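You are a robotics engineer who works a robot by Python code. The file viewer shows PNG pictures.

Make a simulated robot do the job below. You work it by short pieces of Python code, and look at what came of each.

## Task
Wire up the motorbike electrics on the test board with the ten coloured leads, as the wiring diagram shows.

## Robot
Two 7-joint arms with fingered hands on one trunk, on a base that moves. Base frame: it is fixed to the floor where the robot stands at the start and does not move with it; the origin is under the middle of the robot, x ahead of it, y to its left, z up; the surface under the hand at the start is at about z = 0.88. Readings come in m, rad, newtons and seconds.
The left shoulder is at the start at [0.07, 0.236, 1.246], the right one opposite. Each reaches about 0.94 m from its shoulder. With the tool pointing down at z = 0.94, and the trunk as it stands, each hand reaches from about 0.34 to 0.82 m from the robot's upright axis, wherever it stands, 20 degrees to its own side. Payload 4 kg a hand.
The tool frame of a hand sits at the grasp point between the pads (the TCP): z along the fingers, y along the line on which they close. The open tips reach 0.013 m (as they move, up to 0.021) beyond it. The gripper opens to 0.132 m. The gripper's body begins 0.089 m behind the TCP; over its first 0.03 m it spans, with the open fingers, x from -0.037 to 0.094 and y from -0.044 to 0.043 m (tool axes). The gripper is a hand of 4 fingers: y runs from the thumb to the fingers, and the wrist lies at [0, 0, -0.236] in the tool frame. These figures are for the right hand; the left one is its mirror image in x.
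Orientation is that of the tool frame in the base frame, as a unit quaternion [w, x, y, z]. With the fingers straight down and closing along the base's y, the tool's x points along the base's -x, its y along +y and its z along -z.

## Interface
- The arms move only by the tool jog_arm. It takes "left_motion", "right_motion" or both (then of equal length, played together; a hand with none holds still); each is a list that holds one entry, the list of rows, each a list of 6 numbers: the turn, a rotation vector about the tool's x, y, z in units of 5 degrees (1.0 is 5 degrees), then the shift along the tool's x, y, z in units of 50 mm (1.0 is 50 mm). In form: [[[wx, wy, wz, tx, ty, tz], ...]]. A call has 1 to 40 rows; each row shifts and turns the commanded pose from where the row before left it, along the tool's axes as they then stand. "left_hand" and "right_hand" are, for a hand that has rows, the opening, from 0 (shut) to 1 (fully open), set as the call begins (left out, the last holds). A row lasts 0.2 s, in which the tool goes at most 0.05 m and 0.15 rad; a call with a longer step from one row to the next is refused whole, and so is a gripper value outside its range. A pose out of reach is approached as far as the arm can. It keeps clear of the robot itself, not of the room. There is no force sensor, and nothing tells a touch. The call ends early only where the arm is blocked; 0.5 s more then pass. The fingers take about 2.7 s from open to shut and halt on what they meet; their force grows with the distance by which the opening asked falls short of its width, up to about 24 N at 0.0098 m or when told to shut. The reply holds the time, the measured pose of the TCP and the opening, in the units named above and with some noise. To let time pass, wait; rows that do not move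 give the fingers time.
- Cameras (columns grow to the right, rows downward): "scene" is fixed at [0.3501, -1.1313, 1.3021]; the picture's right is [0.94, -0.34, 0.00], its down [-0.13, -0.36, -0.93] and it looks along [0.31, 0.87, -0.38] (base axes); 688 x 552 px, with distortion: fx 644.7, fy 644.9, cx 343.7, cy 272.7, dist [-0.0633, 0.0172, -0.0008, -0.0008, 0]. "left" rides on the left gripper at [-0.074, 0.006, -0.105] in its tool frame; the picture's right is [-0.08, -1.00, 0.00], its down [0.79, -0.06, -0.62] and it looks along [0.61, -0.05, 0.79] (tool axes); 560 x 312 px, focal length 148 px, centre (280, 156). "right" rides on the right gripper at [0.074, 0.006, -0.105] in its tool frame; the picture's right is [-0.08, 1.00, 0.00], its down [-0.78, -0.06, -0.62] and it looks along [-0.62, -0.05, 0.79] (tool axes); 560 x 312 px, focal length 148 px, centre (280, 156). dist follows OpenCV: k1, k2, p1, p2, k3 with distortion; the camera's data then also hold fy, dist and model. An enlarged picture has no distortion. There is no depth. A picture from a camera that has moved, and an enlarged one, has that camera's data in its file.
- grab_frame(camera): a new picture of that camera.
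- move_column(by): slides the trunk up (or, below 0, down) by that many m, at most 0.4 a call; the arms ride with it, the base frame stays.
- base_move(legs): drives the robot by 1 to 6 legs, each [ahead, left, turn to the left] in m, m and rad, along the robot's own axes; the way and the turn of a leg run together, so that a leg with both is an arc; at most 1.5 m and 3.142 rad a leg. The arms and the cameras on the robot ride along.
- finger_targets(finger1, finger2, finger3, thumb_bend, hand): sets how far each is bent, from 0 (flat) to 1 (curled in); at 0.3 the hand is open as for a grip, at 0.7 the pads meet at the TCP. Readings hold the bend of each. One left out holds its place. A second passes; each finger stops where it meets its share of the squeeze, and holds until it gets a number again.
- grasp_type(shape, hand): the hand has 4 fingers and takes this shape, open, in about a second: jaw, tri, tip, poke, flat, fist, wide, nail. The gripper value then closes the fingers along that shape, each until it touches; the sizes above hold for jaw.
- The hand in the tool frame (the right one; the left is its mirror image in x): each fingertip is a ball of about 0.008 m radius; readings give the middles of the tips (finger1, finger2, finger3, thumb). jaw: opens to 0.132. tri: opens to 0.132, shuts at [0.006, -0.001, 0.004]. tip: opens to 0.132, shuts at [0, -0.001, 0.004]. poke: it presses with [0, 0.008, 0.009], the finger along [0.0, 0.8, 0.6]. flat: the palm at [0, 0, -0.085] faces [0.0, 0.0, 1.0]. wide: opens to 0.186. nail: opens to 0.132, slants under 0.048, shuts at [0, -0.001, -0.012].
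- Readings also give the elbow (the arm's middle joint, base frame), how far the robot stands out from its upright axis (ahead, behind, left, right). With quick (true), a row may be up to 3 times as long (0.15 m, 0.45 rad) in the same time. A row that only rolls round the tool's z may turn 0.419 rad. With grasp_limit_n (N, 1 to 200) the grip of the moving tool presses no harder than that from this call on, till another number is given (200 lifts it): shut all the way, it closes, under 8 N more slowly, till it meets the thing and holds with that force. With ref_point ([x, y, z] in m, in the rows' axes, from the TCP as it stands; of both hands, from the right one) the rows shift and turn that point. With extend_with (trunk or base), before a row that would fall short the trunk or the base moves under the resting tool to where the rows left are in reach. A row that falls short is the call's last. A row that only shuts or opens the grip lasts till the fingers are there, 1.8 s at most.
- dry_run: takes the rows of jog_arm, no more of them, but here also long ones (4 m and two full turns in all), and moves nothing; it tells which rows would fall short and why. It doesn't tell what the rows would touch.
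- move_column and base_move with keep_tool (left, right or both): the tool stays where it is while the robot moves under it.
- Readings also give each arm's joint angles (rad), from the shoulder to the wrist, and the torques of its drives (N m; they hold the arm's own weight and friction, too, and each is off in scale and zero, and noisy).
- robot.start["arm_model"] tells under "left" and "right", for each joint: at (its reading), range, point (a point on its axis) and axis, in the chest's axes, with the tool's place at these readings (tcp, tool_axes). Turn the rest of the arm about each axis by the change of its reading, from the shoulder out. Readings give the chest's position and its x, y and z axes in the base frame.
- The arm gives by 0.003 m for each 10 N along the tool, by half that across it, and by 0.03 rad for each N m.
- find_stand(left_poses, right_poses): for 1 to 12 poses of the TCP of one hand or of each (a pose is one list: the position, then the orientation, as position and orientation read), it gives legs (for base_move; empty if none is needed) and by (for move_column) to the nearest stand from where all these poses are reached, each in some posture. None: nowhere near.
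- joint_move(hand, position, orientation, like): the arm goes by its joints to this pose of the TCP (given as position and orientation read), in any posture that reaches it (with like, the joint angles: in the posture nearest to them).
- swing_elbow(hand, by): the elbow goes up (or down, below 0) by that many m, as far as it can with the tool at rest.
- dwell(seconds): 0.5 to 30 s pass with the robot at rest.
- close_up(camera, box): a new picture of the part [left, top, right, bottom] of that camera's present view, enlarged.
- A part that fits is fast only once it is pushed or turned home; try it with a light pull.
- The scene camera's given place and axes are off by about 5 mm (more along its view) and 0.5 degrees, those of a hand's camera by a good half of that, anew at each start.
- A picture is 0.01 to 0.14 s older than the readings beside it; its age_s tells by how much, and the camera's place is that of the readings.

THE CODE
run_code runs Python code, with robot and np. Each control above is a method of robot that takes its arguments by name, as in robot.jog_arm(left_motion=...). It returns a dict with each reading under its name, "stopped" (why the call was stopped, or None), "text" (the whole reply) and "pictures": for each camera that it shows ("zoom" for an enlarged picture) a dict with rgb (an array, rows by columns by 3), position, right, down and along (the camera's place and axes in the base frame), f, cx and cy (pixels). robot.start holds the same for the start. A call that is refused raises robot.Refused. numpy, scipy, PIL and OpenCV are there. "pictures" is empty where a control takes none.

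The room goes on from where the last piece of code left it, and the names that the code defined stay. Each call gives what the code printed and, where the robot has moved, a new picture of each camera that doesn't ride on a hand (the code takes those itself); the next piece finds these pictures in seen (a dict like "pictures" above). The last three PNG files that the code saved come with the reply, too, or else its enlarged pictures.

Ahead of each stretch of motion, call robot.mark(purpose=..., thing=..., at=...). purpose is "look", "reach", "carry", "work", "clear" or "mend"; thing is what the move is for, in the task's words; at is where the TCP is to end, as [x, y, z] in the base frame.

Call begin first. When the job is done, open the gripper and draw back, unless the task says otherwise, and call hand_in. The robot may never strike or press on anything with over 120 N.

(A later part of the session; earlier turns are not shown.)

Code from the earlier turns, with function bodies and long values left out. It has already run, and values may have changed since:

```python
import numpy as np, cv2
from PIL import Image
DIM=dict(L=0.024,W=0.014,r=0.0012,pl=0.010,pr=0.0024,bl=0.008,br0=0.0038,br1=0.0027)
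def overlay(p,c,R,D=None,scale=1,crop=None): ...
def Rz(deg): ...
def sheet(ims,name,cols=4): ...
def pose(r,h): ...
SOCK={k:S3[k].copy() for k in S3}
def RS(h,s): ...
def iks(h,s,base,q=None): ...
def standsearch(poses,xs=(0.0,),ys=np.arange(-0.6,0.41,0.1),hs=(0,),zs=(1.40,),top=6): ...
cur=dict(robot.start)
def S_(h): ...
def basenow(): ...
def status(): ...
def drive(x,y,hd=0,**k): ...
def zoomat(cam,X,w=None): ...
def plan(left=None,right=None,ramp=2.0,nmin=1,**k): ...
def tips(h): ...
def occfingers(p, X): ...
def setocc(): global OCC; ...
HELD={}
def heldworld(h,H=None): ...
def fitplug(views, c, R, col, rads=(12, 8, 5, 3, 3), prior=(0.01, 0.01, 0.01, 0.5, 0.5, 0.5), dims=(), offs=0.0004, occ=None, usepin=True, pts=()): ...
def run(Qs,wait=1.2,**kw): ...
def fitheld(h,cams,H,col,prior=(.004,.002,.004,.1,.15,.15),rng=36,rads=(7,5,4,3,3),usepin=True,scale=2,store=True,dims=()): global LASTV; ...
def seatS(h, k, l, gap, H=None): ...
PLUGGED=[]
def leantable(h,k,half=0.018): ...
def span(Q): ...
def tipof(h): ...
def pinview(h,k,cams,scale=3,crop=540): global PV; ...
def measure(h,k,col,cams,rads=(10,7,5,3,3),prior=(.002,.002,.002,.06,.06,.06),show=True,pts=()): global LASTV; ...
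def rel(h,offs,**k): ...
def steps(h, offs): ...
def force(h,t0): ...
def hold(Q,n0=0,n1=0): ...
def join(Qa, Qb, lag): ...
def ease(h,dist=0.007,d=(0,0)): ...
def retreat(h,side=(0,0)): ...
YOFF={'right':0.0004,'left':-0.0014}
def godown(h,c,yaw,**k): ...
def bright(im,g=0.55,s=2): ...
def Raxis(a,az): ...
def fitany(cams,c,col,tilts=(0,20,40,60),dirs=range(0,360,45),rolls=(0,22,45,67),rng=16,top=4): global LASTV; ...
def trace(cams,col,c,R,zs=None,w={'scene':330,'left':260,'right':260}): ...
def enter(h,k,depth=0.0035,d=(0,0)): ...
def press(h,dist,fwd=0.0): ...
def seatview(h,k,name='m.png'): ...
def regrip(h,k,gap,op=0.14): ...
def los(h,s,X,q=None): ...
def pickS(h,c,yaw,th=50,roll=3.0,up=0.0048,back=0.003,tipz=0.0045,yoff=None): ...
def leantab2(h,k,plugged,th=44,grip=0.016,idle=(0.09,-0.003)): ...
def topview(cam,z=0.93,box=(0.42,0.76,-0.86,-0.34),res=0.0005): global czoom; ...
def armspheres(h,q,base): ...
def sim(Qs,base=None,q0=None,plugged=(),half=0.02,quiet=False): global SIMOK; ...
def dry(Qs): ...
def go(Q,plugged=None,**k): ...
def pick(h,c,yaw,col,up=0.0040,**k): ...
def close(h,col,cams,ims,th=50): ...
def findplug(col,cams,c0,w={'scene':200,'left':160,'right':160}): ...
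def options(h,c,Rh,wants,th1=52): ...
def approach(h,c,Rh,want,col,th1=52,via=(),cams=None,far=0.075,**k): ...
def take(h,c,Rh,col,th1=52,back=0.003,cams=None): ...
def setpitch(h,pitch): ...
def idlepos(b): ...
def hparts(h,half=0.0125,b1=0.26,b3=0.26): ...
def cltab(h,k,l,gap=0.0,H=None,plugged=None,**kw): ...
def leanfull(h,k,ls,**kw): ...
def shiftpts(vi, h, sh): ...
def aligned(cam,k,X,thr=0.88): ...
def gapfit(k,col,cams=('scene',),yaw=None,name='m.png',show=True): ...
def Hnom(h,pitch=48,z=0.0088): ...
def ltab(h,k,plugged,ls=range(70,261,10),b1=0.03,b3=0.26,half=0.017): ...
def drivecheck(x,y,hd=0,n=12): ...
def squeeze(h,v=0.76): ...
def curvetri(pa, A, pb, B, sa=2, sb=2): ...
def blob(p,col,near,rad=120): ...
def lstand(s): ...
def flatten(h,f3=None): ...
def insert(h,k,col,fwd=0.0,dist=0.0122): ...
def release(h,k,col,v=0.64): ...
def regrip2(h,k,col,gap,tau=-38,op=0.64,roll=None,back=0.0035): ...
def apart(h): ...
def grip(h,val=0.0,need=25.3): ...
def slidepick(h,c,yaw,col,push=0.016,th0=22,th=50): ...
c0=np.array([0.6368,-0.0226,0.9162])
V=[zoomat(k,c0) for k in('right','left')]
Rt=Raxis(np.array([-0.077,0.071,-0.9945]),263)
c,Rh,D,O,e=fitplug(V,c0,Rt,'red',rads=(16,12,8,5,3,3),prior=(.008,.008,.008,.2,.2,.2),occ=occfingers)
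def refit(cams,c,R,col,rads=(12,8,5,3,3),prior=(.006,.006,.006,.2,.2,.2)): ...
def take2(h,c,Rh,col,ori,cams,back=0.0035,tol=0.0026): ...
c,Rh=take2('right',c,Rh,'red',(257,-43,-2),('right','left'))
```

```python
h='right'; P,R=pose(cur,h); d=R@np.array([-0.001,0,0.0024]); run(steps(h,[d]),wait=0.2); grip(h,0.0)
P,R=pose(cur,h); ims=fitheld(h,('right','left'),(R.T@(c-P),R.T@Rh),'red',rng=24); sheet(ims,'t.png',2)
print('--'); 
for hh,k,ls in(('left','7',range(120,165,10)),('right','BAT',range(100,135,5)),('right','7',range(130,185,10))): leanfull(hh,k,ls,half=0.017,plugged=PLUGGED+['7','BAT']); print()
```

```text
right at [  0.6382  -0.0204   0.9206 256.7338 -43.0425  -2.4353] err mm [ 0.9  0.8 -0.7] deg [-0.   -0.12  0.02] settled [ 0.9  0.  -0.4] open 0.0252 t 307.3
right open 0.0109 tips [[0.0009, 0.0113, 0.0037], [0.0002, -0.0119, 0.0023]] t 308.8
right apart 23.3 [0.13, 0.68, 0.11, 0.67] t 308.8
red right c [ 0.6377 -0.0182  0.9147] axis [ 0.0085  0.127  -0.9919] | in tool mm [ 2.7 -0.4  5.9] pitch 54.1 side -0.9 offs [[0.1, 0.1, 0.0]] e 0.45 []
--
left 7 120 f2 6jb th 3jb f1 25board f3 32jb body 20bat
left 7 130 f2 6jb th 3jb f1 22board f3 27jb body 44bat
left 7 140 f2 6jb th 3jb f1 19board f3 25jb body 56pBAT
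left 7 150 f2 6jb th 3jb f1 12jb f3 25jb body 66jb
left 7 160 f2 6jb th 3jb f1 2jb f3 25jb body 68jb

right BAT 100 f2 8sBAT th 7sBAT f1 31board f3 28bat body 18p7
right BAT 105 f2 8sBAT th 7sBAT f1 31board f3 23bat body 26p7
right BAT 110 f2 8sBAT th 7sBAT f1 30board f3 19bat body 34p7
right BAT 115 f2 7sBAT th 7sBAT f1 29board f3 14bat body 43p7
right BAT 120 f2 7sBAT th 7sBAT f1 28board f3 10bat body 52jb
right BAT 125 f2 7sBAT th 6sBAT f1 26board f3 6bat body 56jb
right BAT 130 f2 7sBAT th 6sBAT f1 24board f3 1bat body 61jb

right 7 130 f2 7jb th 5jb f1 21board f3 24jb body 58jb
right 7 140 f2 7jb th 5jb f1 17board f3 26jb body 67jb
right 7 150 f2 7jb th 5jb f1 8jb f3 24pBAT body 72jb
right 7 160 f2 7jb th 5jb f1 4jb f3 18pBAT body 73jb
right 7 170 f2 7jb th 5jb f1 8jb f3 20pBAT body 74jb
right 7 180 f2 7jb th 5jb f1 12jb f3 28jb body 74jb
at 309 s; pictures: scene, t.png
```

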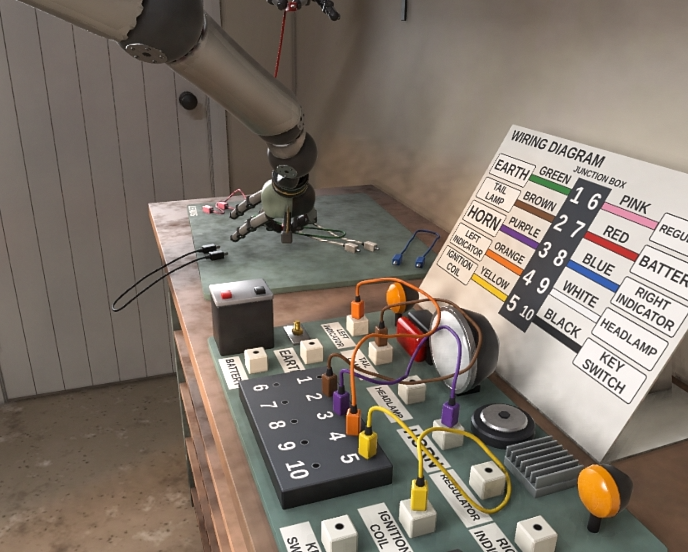

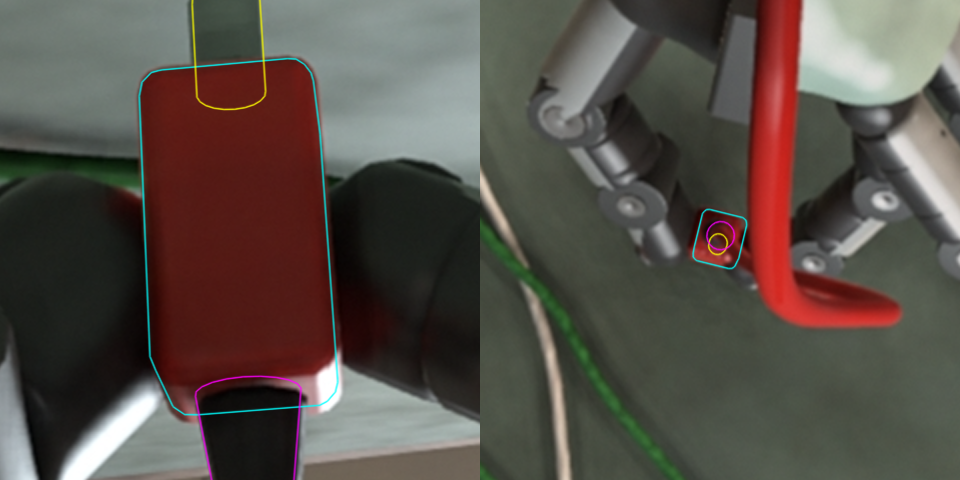

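```python
sl=seatS('left','7',136,0); sr=seatS('right','BAT',112,0); b=basenow()
print(iks('left',sl,b)[0],iks('right',sr,b)[0])
o=standsearch([('left',sl),('right',sr),('left',np.array([0.52,-0.30,1.15,-235,-38,0])),('right',np.array([0.52,-0.70,1.15,235,-38,0]))],xs=(-0.1,-0.05,0.0155),ys=(-0.229,-0.3,-0.38,-0.45),zs=(1.43,),top=12)
```

```text
0.13951050713414476 0.694731564753077
(0.44, -0.05, -0.45, 0, 1.43, [0.74, 0.68, 0.44, 0.46])
(0.43, -0.05, -0.38, 0, 1.43, [0.55, 0.69, 0.43, 0.45])
(0.43, -0.1, -0.45, 0, 1.43, [0.68, 0.65, 0.43, 0.43])
(0.42, -0.1, -0.38, 0, 1.43, [0.49, 0.65, 0.43, 0.42])
(0.37, 0.02, -0.3, 0, 1.43, [0.37, 0.66, 0.39, 0.51])
(0.33, 0.02, -0.38, 0, 1.43, [0.6, 0.66, 0.33, 0.5])
(0.33, 0.02, -0.45, 0, 1.43, [0.77, 0.7, 0.33, 0.41])
(0.31, -0.05, -0.3, 0, 1.43, [0.31, 0.7, 0.41, 0.4])
(0.24, -0.1, -0.3, 0, 1.43, [0.24, 0.65, 0.42, 0.37])
(0.14, 0.02, -0.23, 0, 1.43, [0.14, 0.71, 0.4, 0.41])
(0.06, -0.05, -0.23, 0, 1.43, [0.06, 0.71, 0.4, 0.32])
at 309 s; pictures: none, as the robot has not moved
```

```python
for l in(122,126,130): print(l,round(iks('left',seatS('left','7',l,0),b)[0],2),round(iks('left',seatS('left','7',l,0.08),b)[0],2))
for E in([0.38,-0.74,1.08,225,-36,0],[0.35,-0.72,1.10,225,-36,0],[0.35,-0.72,1.10,210,-36,0],[0.33,-0.70,1.12,235,-36,0],[0.37,-0.70,1.16,235,-36,0],[0.40,-0.72,1.18,235,-36,0]):
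    E=np.array(E,float); m,q=iks('right',E,b)
    if m>0: print(E,round(m,2),los('right',E,SOCK['7']+[0,0,0.01],q),q.round(2))
    else: print(E,m)
```

```text
122 0.17 0.2
126 0.17 0.19
130 0.16 0.18
[  0.38  -0.74   1.08 225.   -36.     0.  ] 0.59 0.028 [ 0.95  1.95 -1.52  1.92 -0.52  0.46 -0.68]
[  0.35  -0.72   1.1  225.   -36.     0.  ] 0.46 0.069 [ 0.98  2.06 -1.54  2.05 -0.53  0.44 -0.67]
[  0.35  -0.72   1.1  210.   -36.     0.  ] 0.34 0.074 [ 1.03  2.13 -1.63  2.17 -0.43  0.25 -0.45]
[  0.33  -0.7    1.12 235.   -36.     0.  ] 0.43 0.101 [ 0.97  2.09 -1.47  2.08 -0.65  0.54 -0.81]
[  0.37  -0.7    1.16 235.   -36.     0.  ] 0.47 0.107 [ 1.04  2.02 -1.32  2.04 -0.82  0.56 -0.74]
[  0.4   -0.72   1.18 235.   -36.     0.  ] 0.58 0.107 [ 0.97  1.96 -1.18  1.93 -0.89  0.62 -0.75]
at 309 s; pictures: none, as the robot has not moved
```

```python
B=np.array([0.0,-0.36]); dB=np.r_[B-basenow()[:2],0,0,0,0]
EL=lstand([0.475,-0.535,1.15,-225,-39,0]); ER=lstand([0.36,-0.72,1.14,230,-36,0]); sl=S_('left'); sr=S_('right')
Q=plan(left=[np.array([0.61,-0.12,1.25,-125,25,0]),np.array([0.55,-0.24,1.19,-180,-12,0]),EL],right=[sr+[-0.01,-0.03,0.06,0,0,0],np.array([0.55,-0.25,1.10,248,-38,0]),np.array([0.44,-0.45,1.15,238,-36,0]),ER],rnd=1.0); span(Q)
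robot.mark(purpose='carry',thing='red lead to socket 7 and BATTERY',at=[0.487,-0.567,0.955])
sim(Q,plugged=PLUGGED)
```

```text
span [0.37 0.36 0.33 0.3  0.27 0.24 0.22 0.2  0.18 0.17 0.16 0.15 0.15 0.16 0.16 0.17 0.17 0.18 0.19 0.19 0.2  0.21 0.21 0.21]
left rows 23 joint margin min 0.14 end 0.42 | hand 0.057 shelf at 5 | arm 0.054 shelf at 5 q [ 1.85  0.02 -1.94  1.93 -0.81 -0.46  1.05]
right rows 23 joint margin min 0.10 end 0.16 | hand 0.012 mat at 0 | arm 0.121 mat at 0 q [ 1.27  1.95 -1.51  2.35 -0.77  0.2  -0.43]
arm-arm 0.052 at 11, end 0.116
at 309 s; pictures: none, as the robot has not moved
```

```python
ER=lstand([0.385,-0.765,1.15,230,-36,0])
Q=plan(left=[np.array([0.61,-0.11,1.25,-125,25,0]),np.array([0.555,-0.22,1.19,-180,-12,0]),EL],right=[sr+[-0.01,-0.03,0.06,0,0,0],np.array([0.55,-0.28,1.10,248,-38,0]),np.array([0.46,-0.49,1.15,238,-36,0]),ER],rnd=1.0); span(Q)
if go(Q,wait=0.2):
    drivecheck(*B); r=drive(*B); print(r.get('stopped')); status()
    ims=fitheld('left',('left','scene'),HELD['left'],'red')+fitheld('right',('right','scene'),HELD['right'],'red'); sheet(ims,'t.png',4)
```

```text
span [0.37 0.36 0.33 0.3  0.27 0.24 0.22 0.21 0.19 0.18 0.18 0.18 0.18 0.19 0.2  0.21 0.21 0.22 0.22 0.22 0.23 0.24 0.24 0.24]
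left rows 23 joint margin min 0.14 end 0.42 | hand 0.057 shelf at 5 | arm 0.054 shelf at 5 q [ 1.84  0.02 -1.93  1.93 -0.82 -0.47  1.05]
right rows 23 joint margin min 0.23 end 0.32 | hand 0.012 mat at 0 | arm 0.121 mat at 0 q [ 1.3   1.91 -1.47  2.2  -0.85  0.31 -0.5 ]
arm-arm 0.067 at 10, end 0.125
dry ok
left at [   0.4996   -0.4006    1.1501 -224.773   -38.5652    0.3101] err mm [0.2 0.3 0.1] deg [0.23 0.43 0.31] settled [ 0.3 -0.8 -0.1] open 0.0111 t 314.7
right at [  0.4059  -0.6323   1.1482 229.9796 -36.2935   0.191 ] err mm [-3.5 -1.4 -1.8] deg [-0.02 -0.29  0.19] settled [ 0.2 -0.2  1. ] open 0.0099 t 314.7
[('left', (0.154, 'bat', np.float64(0.0))), ('right', (0.202, 'scenecam', np.float64(1.0)))]
None
t 317.0 base [0.0017, -0.3583, 0.004] chest [0.0065, -0.3635, 1.4308]
left [   0.483    -0.5302    1.149  -224.6634  -38.4394    0.1262] open 0.0111 q [ 2.06 -0.07 -2.12  1.97 -0.61 -0.38  1.19]
right [  0.3926  -0.7619   1.1469 230.2408 -36.4012   0.0754] open 0.01 q [ 1.91  1.94 -1.88  2.2  -1.11  0.25 -0.55]
red left c [ 0.4891 -0.5336  1.1431] axis [-0.0429  0.0657 -0.9969] | in tool mm [ 1.6 -1.9  8.8] pitch 47.2 side -1.0 offs [[-0.0, -0.0, 0.1]] e 0.32 []
red right c [ 0.3916 -0.7592  1.1431] axis [ 0.0462 -0.0096 -0.9989] | in tool mm [1.2 2.5 3.9] pitch 54.9 side -2.3 offs [[-0.1, -0.1, -0.2]] e 0.39 []
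at 317 s; pictures: scene, t.png
```

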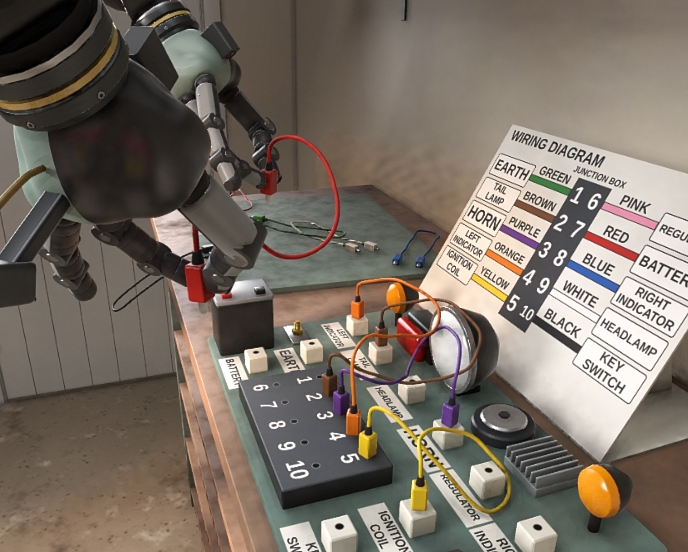

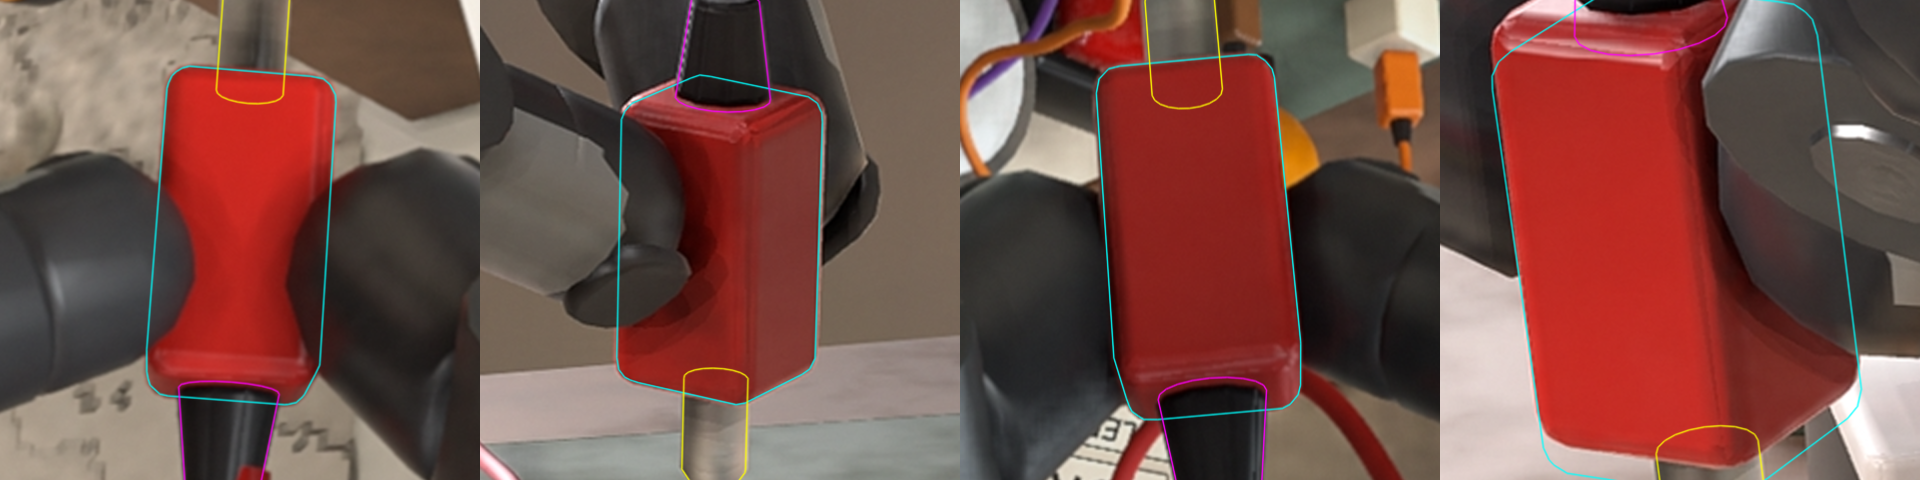

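```python
ims=fitheld('right',('right',),(np.array([0.0027,-0.0004,0.0059]),HELD['right'][1]),'red')
leanfull('left','7',[130,136,142],half=0.017)
hv=seatS('left','7',136,0.018); print(hv)
Q=plan(left=[hv+[0.0,0.004,0.06,0,0,0],hv],rnd=1.0,v=0.03,ramp=2.5); span(Q)
if go(Q,wait=0.8):
    ims=measure('left','7','red',('left','scene','right'),rads=(14,10,7,5,3,3),prior=(.003,.003,.003,.06,.1,.06))
```

```text
red right c [ 0.3899 -0.7616  1.1443] axis [ 0.0589 -0.0028 -0.9983] | in tool mm [2.7 2.2 1.2] pitch 55.6 side -2.6 offs [] e 0.51 []
left 7 130 f2 6jb th 5jb f1 21board f3 27jb body 52bat
left 7 136 f2 6jb th 5jb f1 19board f3 25jb body 61board
left 7 142 f2 6jb th 5jb f1 16board f3 24jb body 64jb
[   0.4832   -0.5659    0.9523 -223.4823  -42.8305    1.4245]
span [0.25 0.25 0.24 0.24 0.24 0.24 0.25 0.26 0.27 0.28 0.28]
left rows 10 joint margin min 0.36 end 0.41 | hand 0.026 p2 at 10 | arm 0.096 bat at 10 q [ 1.27  0.01 -2.06  1.59 -0.37 -0.74  0.43]
arm-arm 0.118 at 2, end 0.182
dry ok
left at [   0.4851   -0.5652    0.9519 -223.433   -42.9588    1.7522] err mm [ 1.9  0.8 -0.4] deg [ 0.05 -0.13  0.33] settled [ 0.8  0.7 -1.9] open 0.0119 t 320.6
   left hole 0.94 [-0.  -0.6  0.7]
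   scene hole 0.95 [ 0. -0. -0.]
   right no hole 0.82
left 7 tip-hole mm [-0.2 -1.3  8.8] axis [ 0.007 -0.003 -1.   ] gap 18.6 | in tool [2.1 1.  8. ] pitch 47.4 side -1.4 e 0.48
at 321 s; pictures: scene, m.png
```

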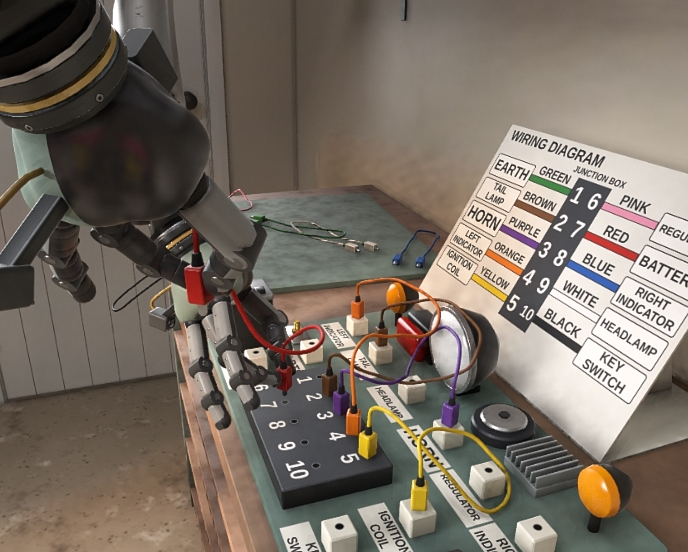

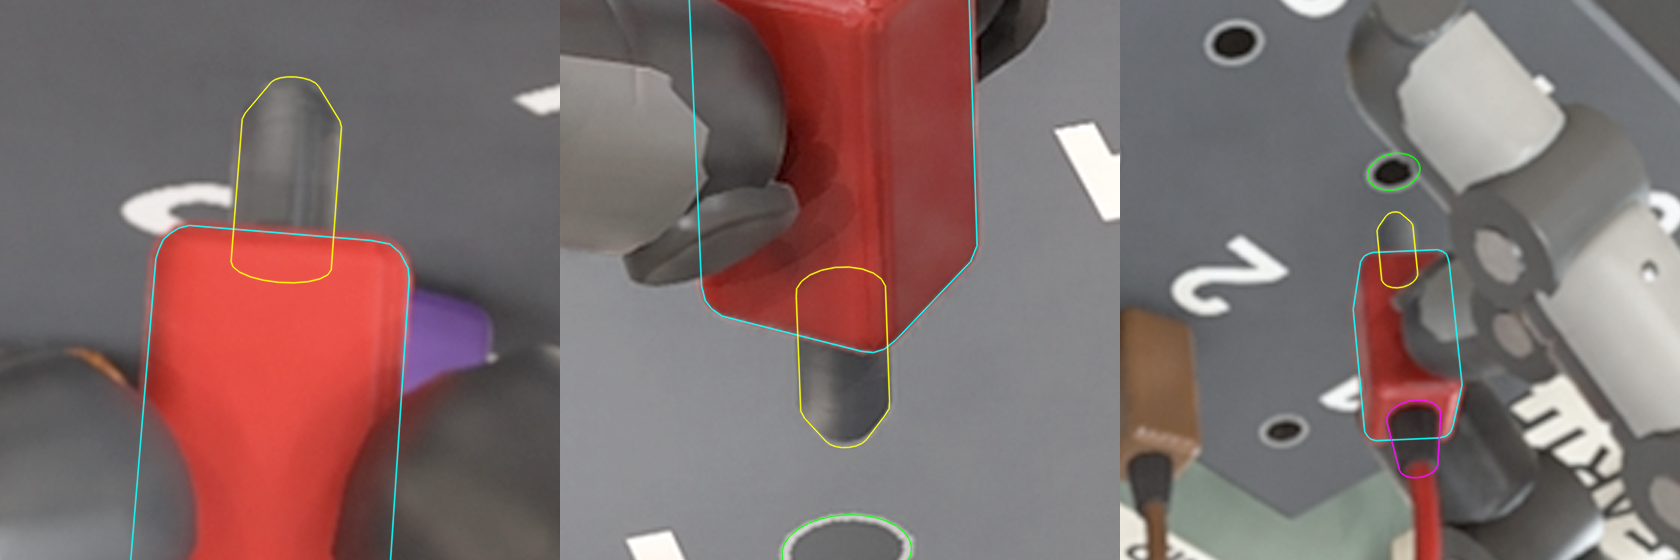

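```python
insert('left','7','red',fwd=0.0012,dist=0.013); gapfit('7','red'); print(tips('left').round(4))
```

```text
left at [   0.4857   -0.5631    0.9415 -223.1643  -42.5168    2.1214] err mm [0.4 0.9 1.9] deg [0.14 0.03 0.18] settled [ 0.9  1.3 -0.9] open 0.0119 t 321.6
force [ 1.5 -1.5 -5.2]
tip-hole [ 0.3  0.8 -1.6]
left at [   0.4862   -0.5645    0.9329 -222.9671  -42.7529    2.2454] err mm [-0.5 -0.6  4.4] deg [ 0.2  -0.24  0.12] settled [ 2.  -0.1 -0.9] open 0.0125 t 323.4
force [  1.7  -3.7 -15.2] dz -8.6
7 red gap -0.2 xy [ 0.2 -0. ] axis [ 0.004 -0.003 -1.   ] e 0.51 []
[[ 0.4207 -0.6102  0.9161]
 [ 0.4804 -0.574   0.9314]
 [ 0.4452 -0.6339  0.9478]
 [ 0.4957 -0.5573  0.9303]]
at 323 s; pictures: scene, t.png, m.png
```

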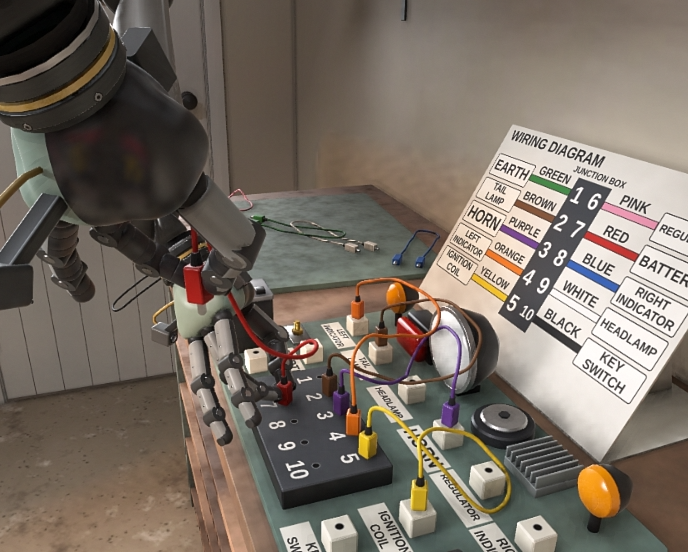

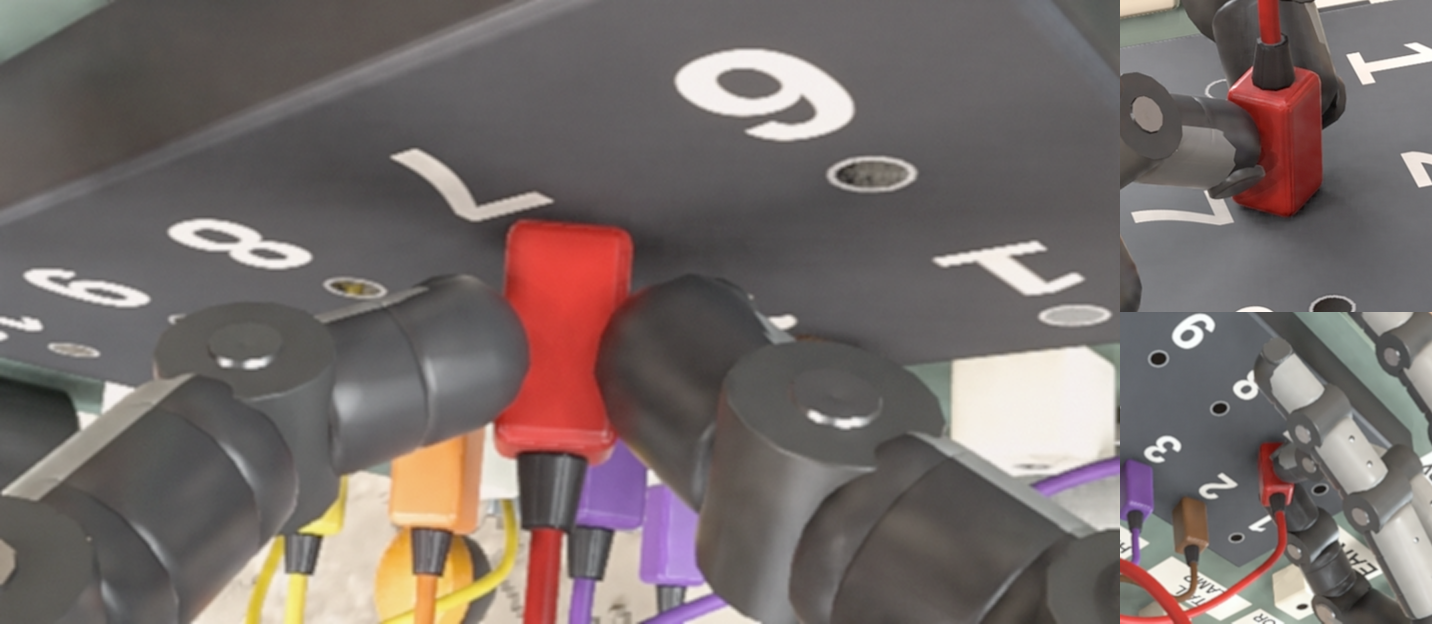

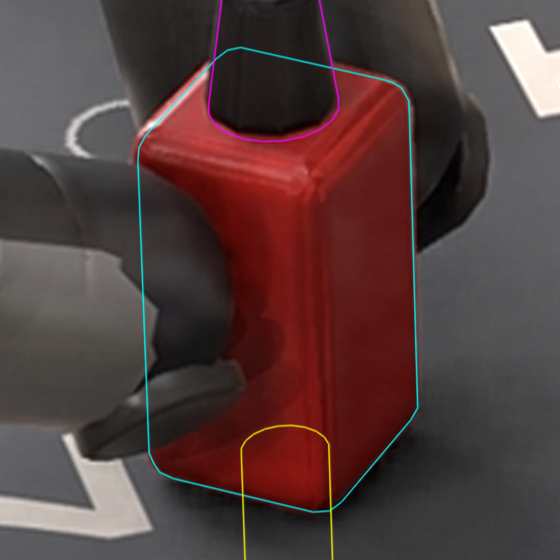

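```python
ease('left',0.0072); gapfit('7','red',show=False); release('left','7','red')
HELD['right']=(np.array([0.0027,0.0,0.0055]),HELD['right'][1])
s=S_('left'); u=Rz(s[3])[:,0]
Ql=plan(left=[s+np.r_[u*0.014+[0,0,0.018],0,0,0],s+np.r_[u*0.03+[0,0.01,0.08],0,0,0],np.array([0.53,-0.45,1.11,-245,-28,0]),np.array([0.635,-0.40,1.11,-260,-16,0])],rnd=0.8,v=0.035,ramp=2.5)
hv=seatS('right','BAT',113,0.018); print(hv)
Qr=plan(right=[np.array([0.33,-0.70,1.07,238,-36,0]),np.array([0.37,-0.54,1.03,245,-36,0]),hv+[-0.02,-0.012,0.04,0,0,0],hv],rnd=0.8,v=0.033,ramp=2.5)
Q=join(Ql,Qr,3); sim(Q,plugged=PLUGGED); print(np.linalg.norm(Q['right'][:,:3]-SOCK['7']-[0,0,0.02],axis=1).round(2))
```

```text
left at [   0.4863   -0.5638    0.9343 -223.3667  -42.3564    1.9627] err mm [ 0.1  0.7 -5.9] deg [-0.4   0.4  -0.28] settled [ 1.2  0.8 -0.2] open 0.0124 t 324.1
force [0.  3.8 6.6] dz 1.3
7 red gap -0.2 xy [ 0.1 -0. ] axis [ 0.003 -0.002 -1.   ] e 0.51 []
left [0.27, 0.64, 0.26, 0.64]
[  0.4844  -0.4565   0.953  248.5465 -34.3214  -3.1921]
left rows 19 joint margin min 0.35 end 0.36 | hand 0.003 p7 at 0 | arm 0.081 bat at 0 q [ 1.66  0.11 -1.84  1.12 -1.11  0.3  -0.32]
right rows 19 joint margin min 0.14 end 0.67 | hand 0.018 bat at 19 | arm 0.143 jb at 19 q [ 1.12  0.88 -1.71  1.84 -0.61 -0.12 -0.46]
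arm-arm 0.079 at 19, end 0.079
[0.3  0.3  0.3  0.3  0.3  0.29 0.27 0.25 0.23 0.21 0.19 0.17 0.16 0.15 0.13 0.12 0.11 0.11 0.11 0.11]
at 326 s; pictures: scene, 1906_zoom.png
```

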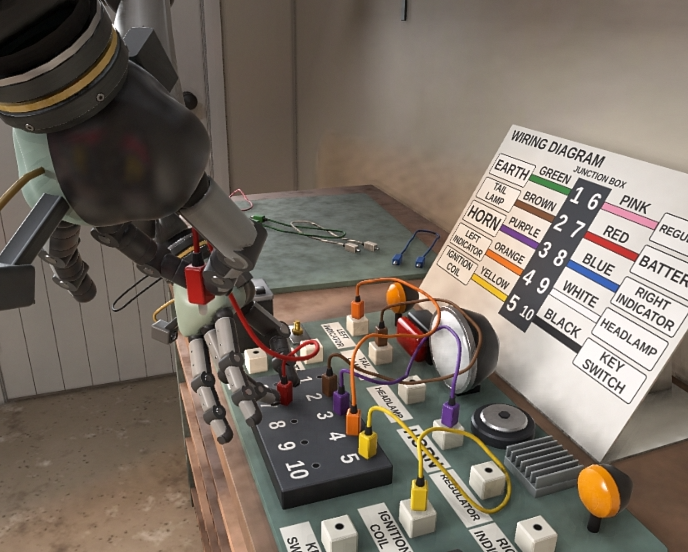

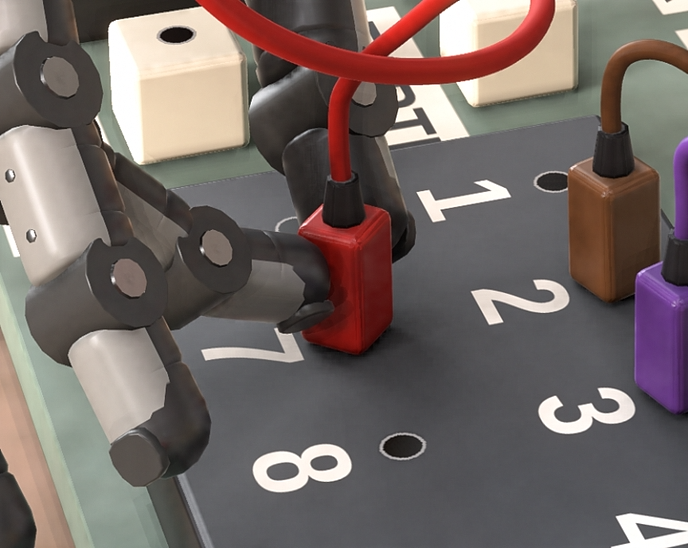

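```python
Qr=plan(right=[np.array([0.30,-0.81,1.08,235,-36,0]),np.array([0.32,-0.68,1.03,240,-36,0]),np.array([0.385,-0.54,1.02,245,-36,0]),hv+[-0.02,-0.012,0.04,0,0,0],hv],rnd=0.7,v=0.036,ramp=2.5)
Q=join(Ql,Qr,1); print(np.linalg.norm(Q['right'][:,:3]-SOCK['7']-[0,0,0.02],axis=1).round(2))
robot.mark(purpose='carry',thing='red plug to BATTERY socket',at=[float(x) for x in hv[:3]])
if go(Q,wait=0.8):
    ims=measure('right','BAT','red',('right','left'),rads=(14,10,7,5,3,3),prior=(.003,.003,.003,.06,.1,.06))
```

```text
[0.3  0.3  0.3  0.3  0.31 0.32 0.31 0.28 0.25 0.23 0.2  0.17 0.15 0.14 0.13 0.12 0.11 0.11 0.11 0.11]
left rows 19 joint margin min 0.35 end 0.36 | hand 0.003 p7 at 0 | arm 0.081 bat at 0 q [ 1.66  0.11 -1.84  1.12 -1.11  0.3  -0.32]
right rows 19 joint margin min 0.18 end 0.67 | hand 0.018 bat at 19 | arm 0.143 jb at 19 q [ 1.14  0.88 -1.73  1.84 -0.6  -0.11 -0.45]
arm-arm 0.079 at 19, end 0.079
dry ok
left at [   0.6343   -0.3998    1.1128 -259.883   -16.1039   -0.242 ] err mm [-0.7  0.2  2.8] deg [ 0.12 -0.1  -0.24] settled [2.1 0.3 1.4] open 0.0851 t 330.9
right at [  0.4827  -0.4568   0.9523 248.3532 -34.55    -2.8894] err mm [-1.7 -0.2 -0.7] deg [-0.19 -0.23  0.3 ] settled [ 0.3 -0.6 -0.8] open 0.0104 t 330.9
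   right hole 0.98 [-0.2 -0.  -0.1]
   left hole 0.88 [-0.3  0.4 -0.1]
right BAT tip-hole mm [-3.7 -4.2  8.9] axis [-0.042 -0.071 -0.997] gap 18.7 | in tool [4.1 0.3 2.9] pitch 50.8 side -1.5 e 0.53
at 331 s; pictures: scene, m.png
```

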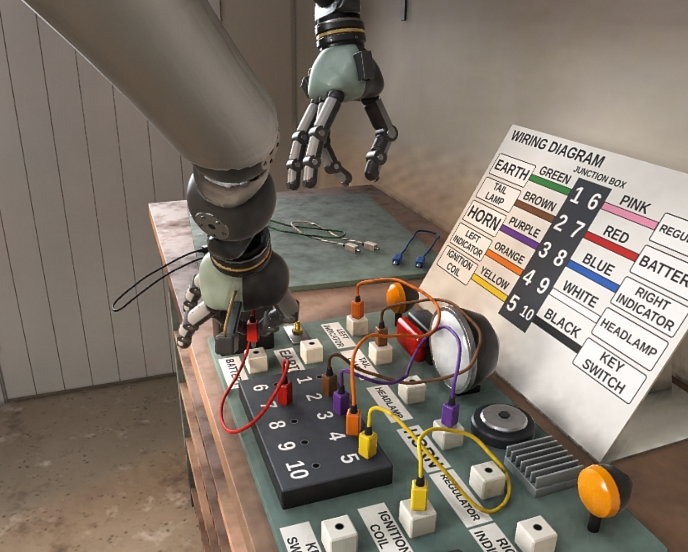

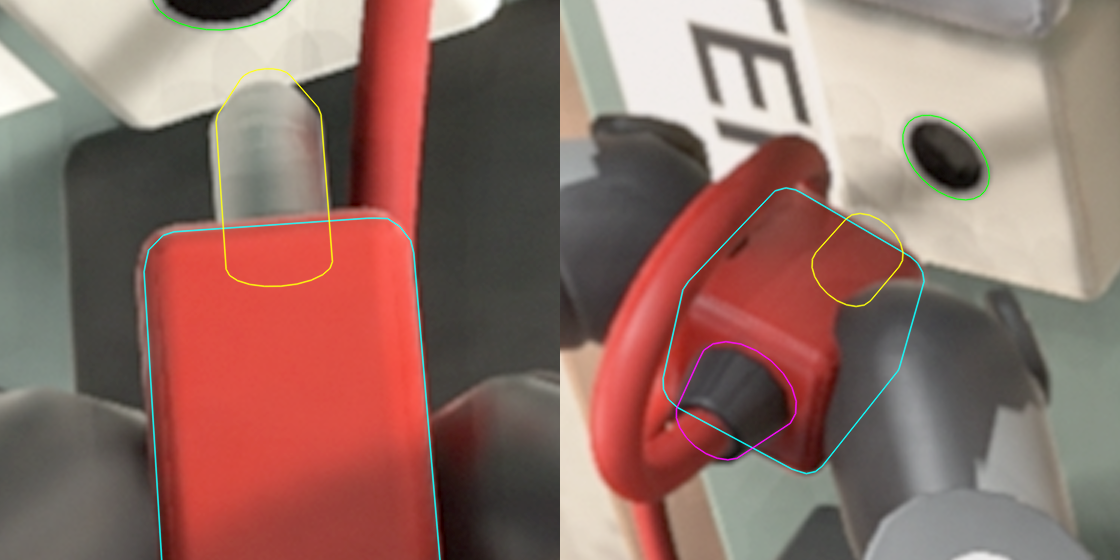

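```python
X=SOCK['BAT']+[0,0,0.015]; a=bright(zoomat('right',X,200)['rgb'],0.8,2); b_=bright(zoomat('left',X,150)['rgb'],0.8,2); c_=bright(zoomat('scene',X,70)['rgb'],0.8,2)
Image.fromarray(np.vstack([a,b_])).save('t.png'); Image.fromarray(c_).save('m.png')
```

```text
at 331 s; pictures: t.png, m.png
```

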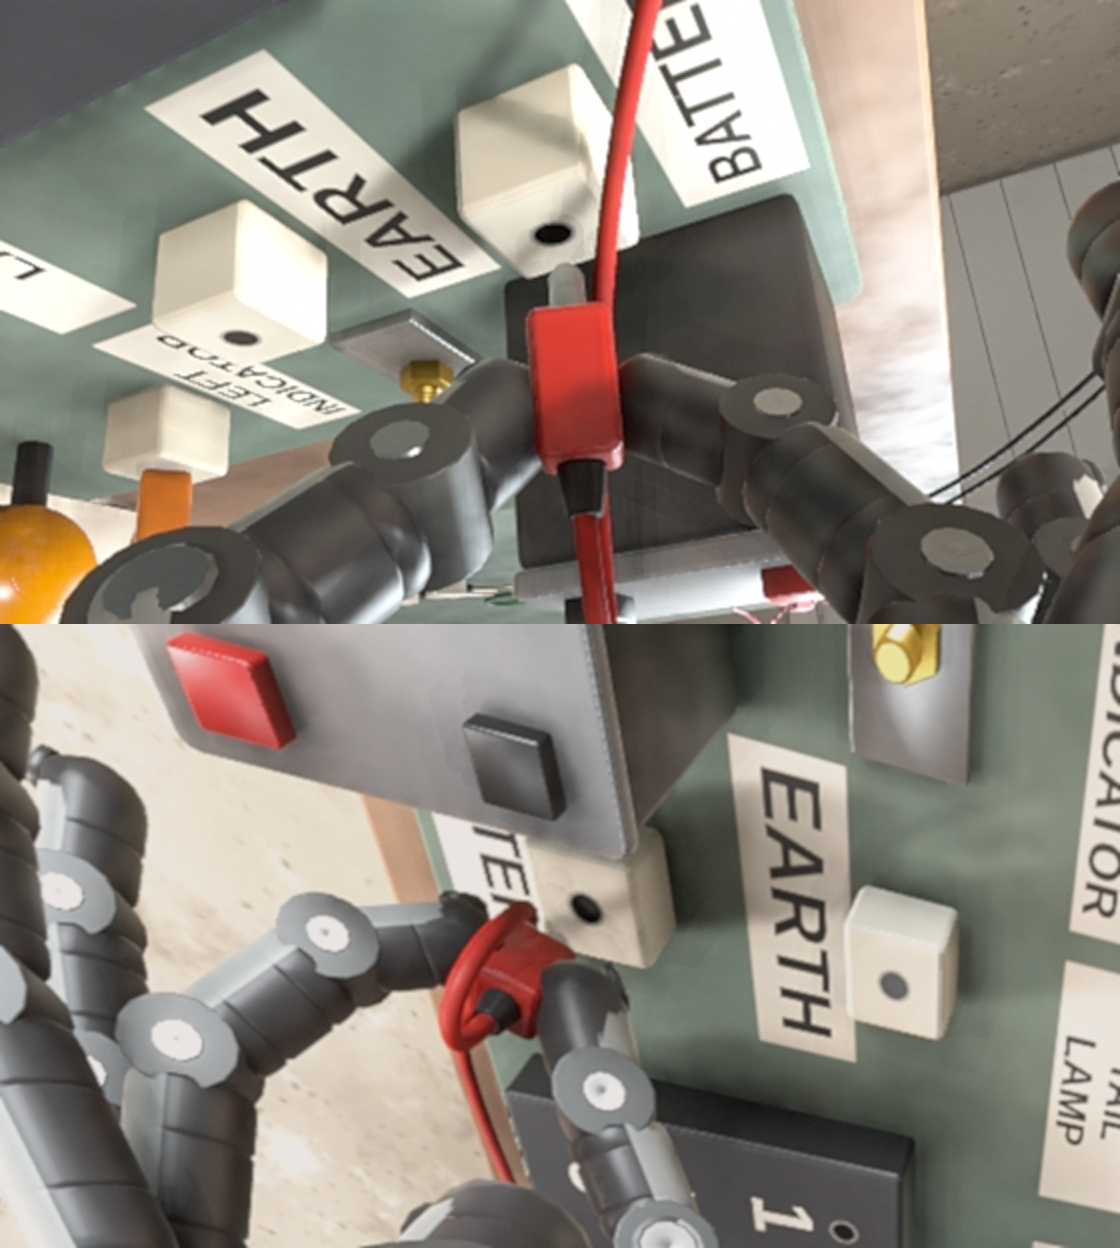

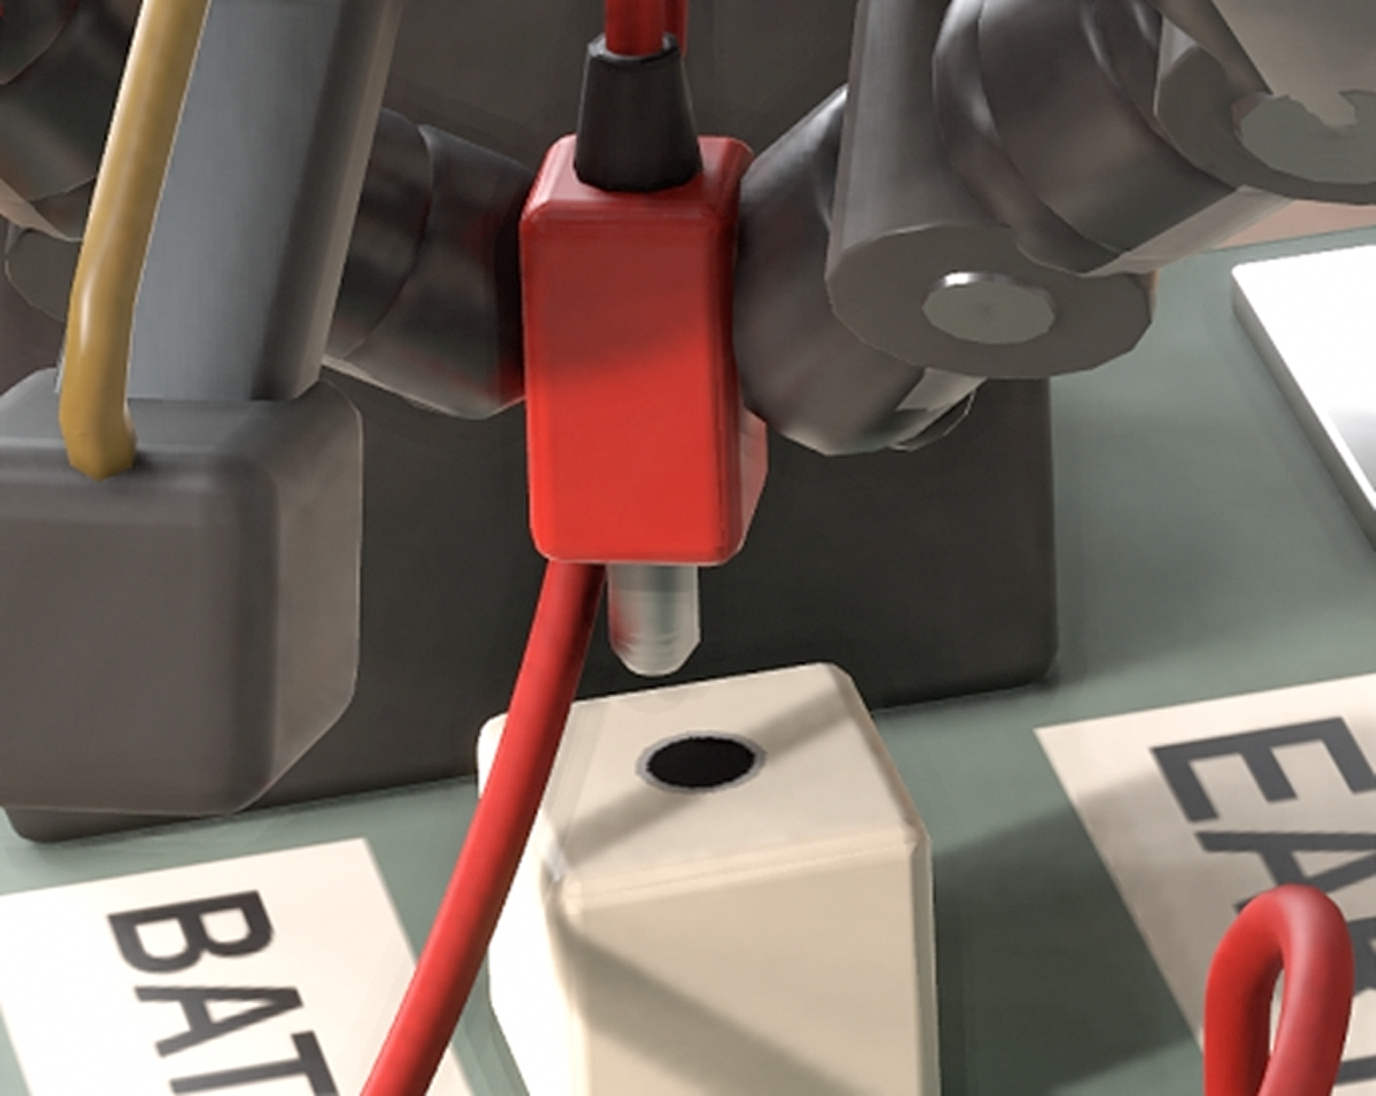

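```python
pL=zoomat('left',X,150); pS=zoomat('scene',X,70); pR=zoomat('right',X,200)
SC=[(580,555),(560,630),(540,700),(505,820),(460,950),(395,1090)]
print('SOCK',SOCK['BAT'],'plug',heldworld('right')[0])
curvetri(pL,[(528,915-624),(515,935-624),(462,1060-624),(475,1100-624),(503,1170-624)],pS,SC)
curvetri(pR,[(604,300),(606,250),(612,180),(628,100),(650,10)],pS,SC)
leanfull('right','BAT',range(85,110,5),half=0.017)
print([ (l,round(iks('right',seatS('right','BAT',l,0.01),basenow())[0],2)) for l in(85,90,95,100)])
```

```text
SOCK [ 0.4844 -0.4556  0.9172] plug [ 0.4816 -0.4582  0.9476]
(528, 291) [([0.4763, -0.4551, 0.9276], [560.0, 628.0])]
(515, 311) [([0.4765, -0.457, 0.9339], [580.0, 555.0]), ([0.4627, -0.4715, 0.9091], [410.0, 1058.0])]
(462, 436) []
(475, 476) []
(503, 546) [([0.4694, -0.503, 0.9582], [580.0, 555.0])]
(604, 300) [([0.4784, -0.4505, 0.9293], [577.0, 564.0])]
(606, 250) [([0.4744, -0.4581, 0.9252], [543.0, 690.0])]
(612, 180) [([0.4694, -0.4663, 0.9193], [494.0, 851.0])]
(628, 100) [([0.4636, -0.4725, 0.9119], [426.0, 1023.0])]
(650, 10) []
right BAT 85 f2 7sBAT th 6sBAT f1 26board f3 46bat body 4p7
right BAT 90 f2 7sBAT th 6sBAT f1 27board f3 41bat body 4p7
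right BAT 95 f2 7sBAT th 7sBAT f1 28board f3 36bat body 3p7
right BAT 100 f2 6sBAT th 7sBAT f1 29board f3 31bat body 6p7
right BAT 105 f2 6sBAT th 7sBAT f1 29board f3 26bat body 13p7
[(85, np.float64(0.45)), (90, np.float64(0.49)), (95, np.float64(0.54)), (100, np.float64(0.6))]
at 331 s; pictures: 1925_zoom.png, 1927_zoom.png, 1929_zoom.png
```

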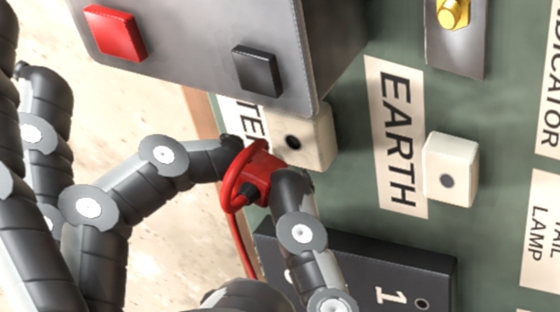

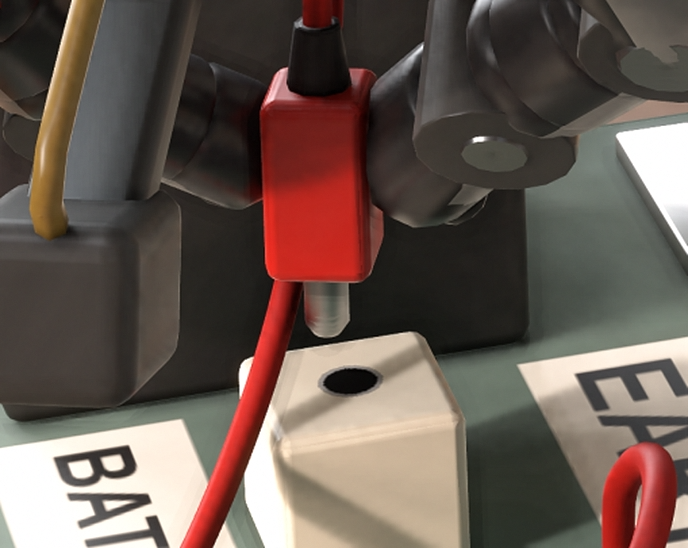

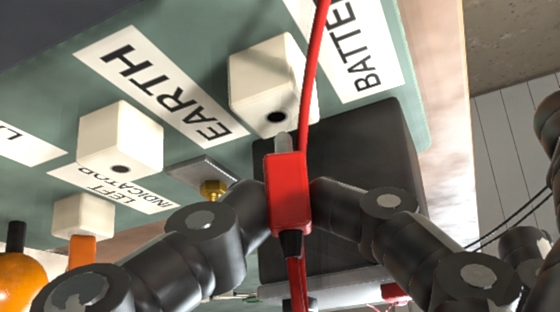

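```python
h='right'; k='BAT'; ims=measure(h,k,'red',('right','scene','left'),rads=(7,5,3,3),prior=(.002,.002,.002,.06,.1,.06),show=False)
top=seatS(h,k,116,DIM['pl']+0.0018); print(top, S_(h))
Q=plan(right=[top+[-0.013,0.0,0.004,0,0,0],top+[-0.013,0.0,0,0,0,0],top],v=0.006,rnd=0.25,ramp=1.5)
robot.mark(purpose='work',thing='red plug into BATTERY socket',at=[float(x) for x in top[:3]])
go(Q,wait=0.6)
ims=measure(h,k,'red',('right','scene','left'),rads=(7,5,3,3),prior=(.002,.002,.002,.06,.1,.06))
X=SOCK['BAT']+[0,0,0.012]; Image.fromarray(np.vstack([bright(zoomat('right',X,130)['rgb'],0.8,2),bright(zoomat('left',X)['rgb'],0.8,2)])).save('t.png')
```

```text
right hole 0.98 [-0.2 -0.  -0.1]
   scene hole 0.96 [-0.1  0.1  0.1]
   left hole 0.89 [-0.3  0.4 -0.1]
right BAT tip-hole mm [-3.9 -4.7  9.6] axis [-0.015 -0.038 -0.999] gap 19.3 | in tool [4.9 0.6 1.6] pitch 53.1 side -2.3 e 0.48
[  0.4863  -0.4532   0.9447 244.8433 -36.907   -2.8828] [  0.4827  -0.4568   0.9523 248.3532 -34.55    -2.8894]
right rows 6 joint margin min 0.57 end 0.65 | hand 0.013 bat at 6 | arm 0.130 jb at 6 q [ 1.13  0.9  -1.78  1.86 -0.48 -0.15 -0.43]
arm-arm 0.082 at 0, end 0.086
dry ok
right at [  0.4872  -0.4538   0.9454 245.1097 -36.6788  -2.8396] err mm [ 0.9 -0.6  0.7] deg [0.27 0.23 0.04] settled [-0.2 -1.1  0. ] open 0.0101 t 332.7
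   right hole 0.89 [0.4 0.1 0.4]
   scene hole 0.91 [-0.  0. -0.]
   left no hole 0.54
right BAT tip-hole mm [ 1.7 -0.2  2.4] axis [-0.006 -0.037 -0.999] gap 12.2 | in tool [3.8 0.2 2.6] pitch 51.2 side -2.8 e 0.58
at 335 s; pictures: scene, m.png, t.png
```

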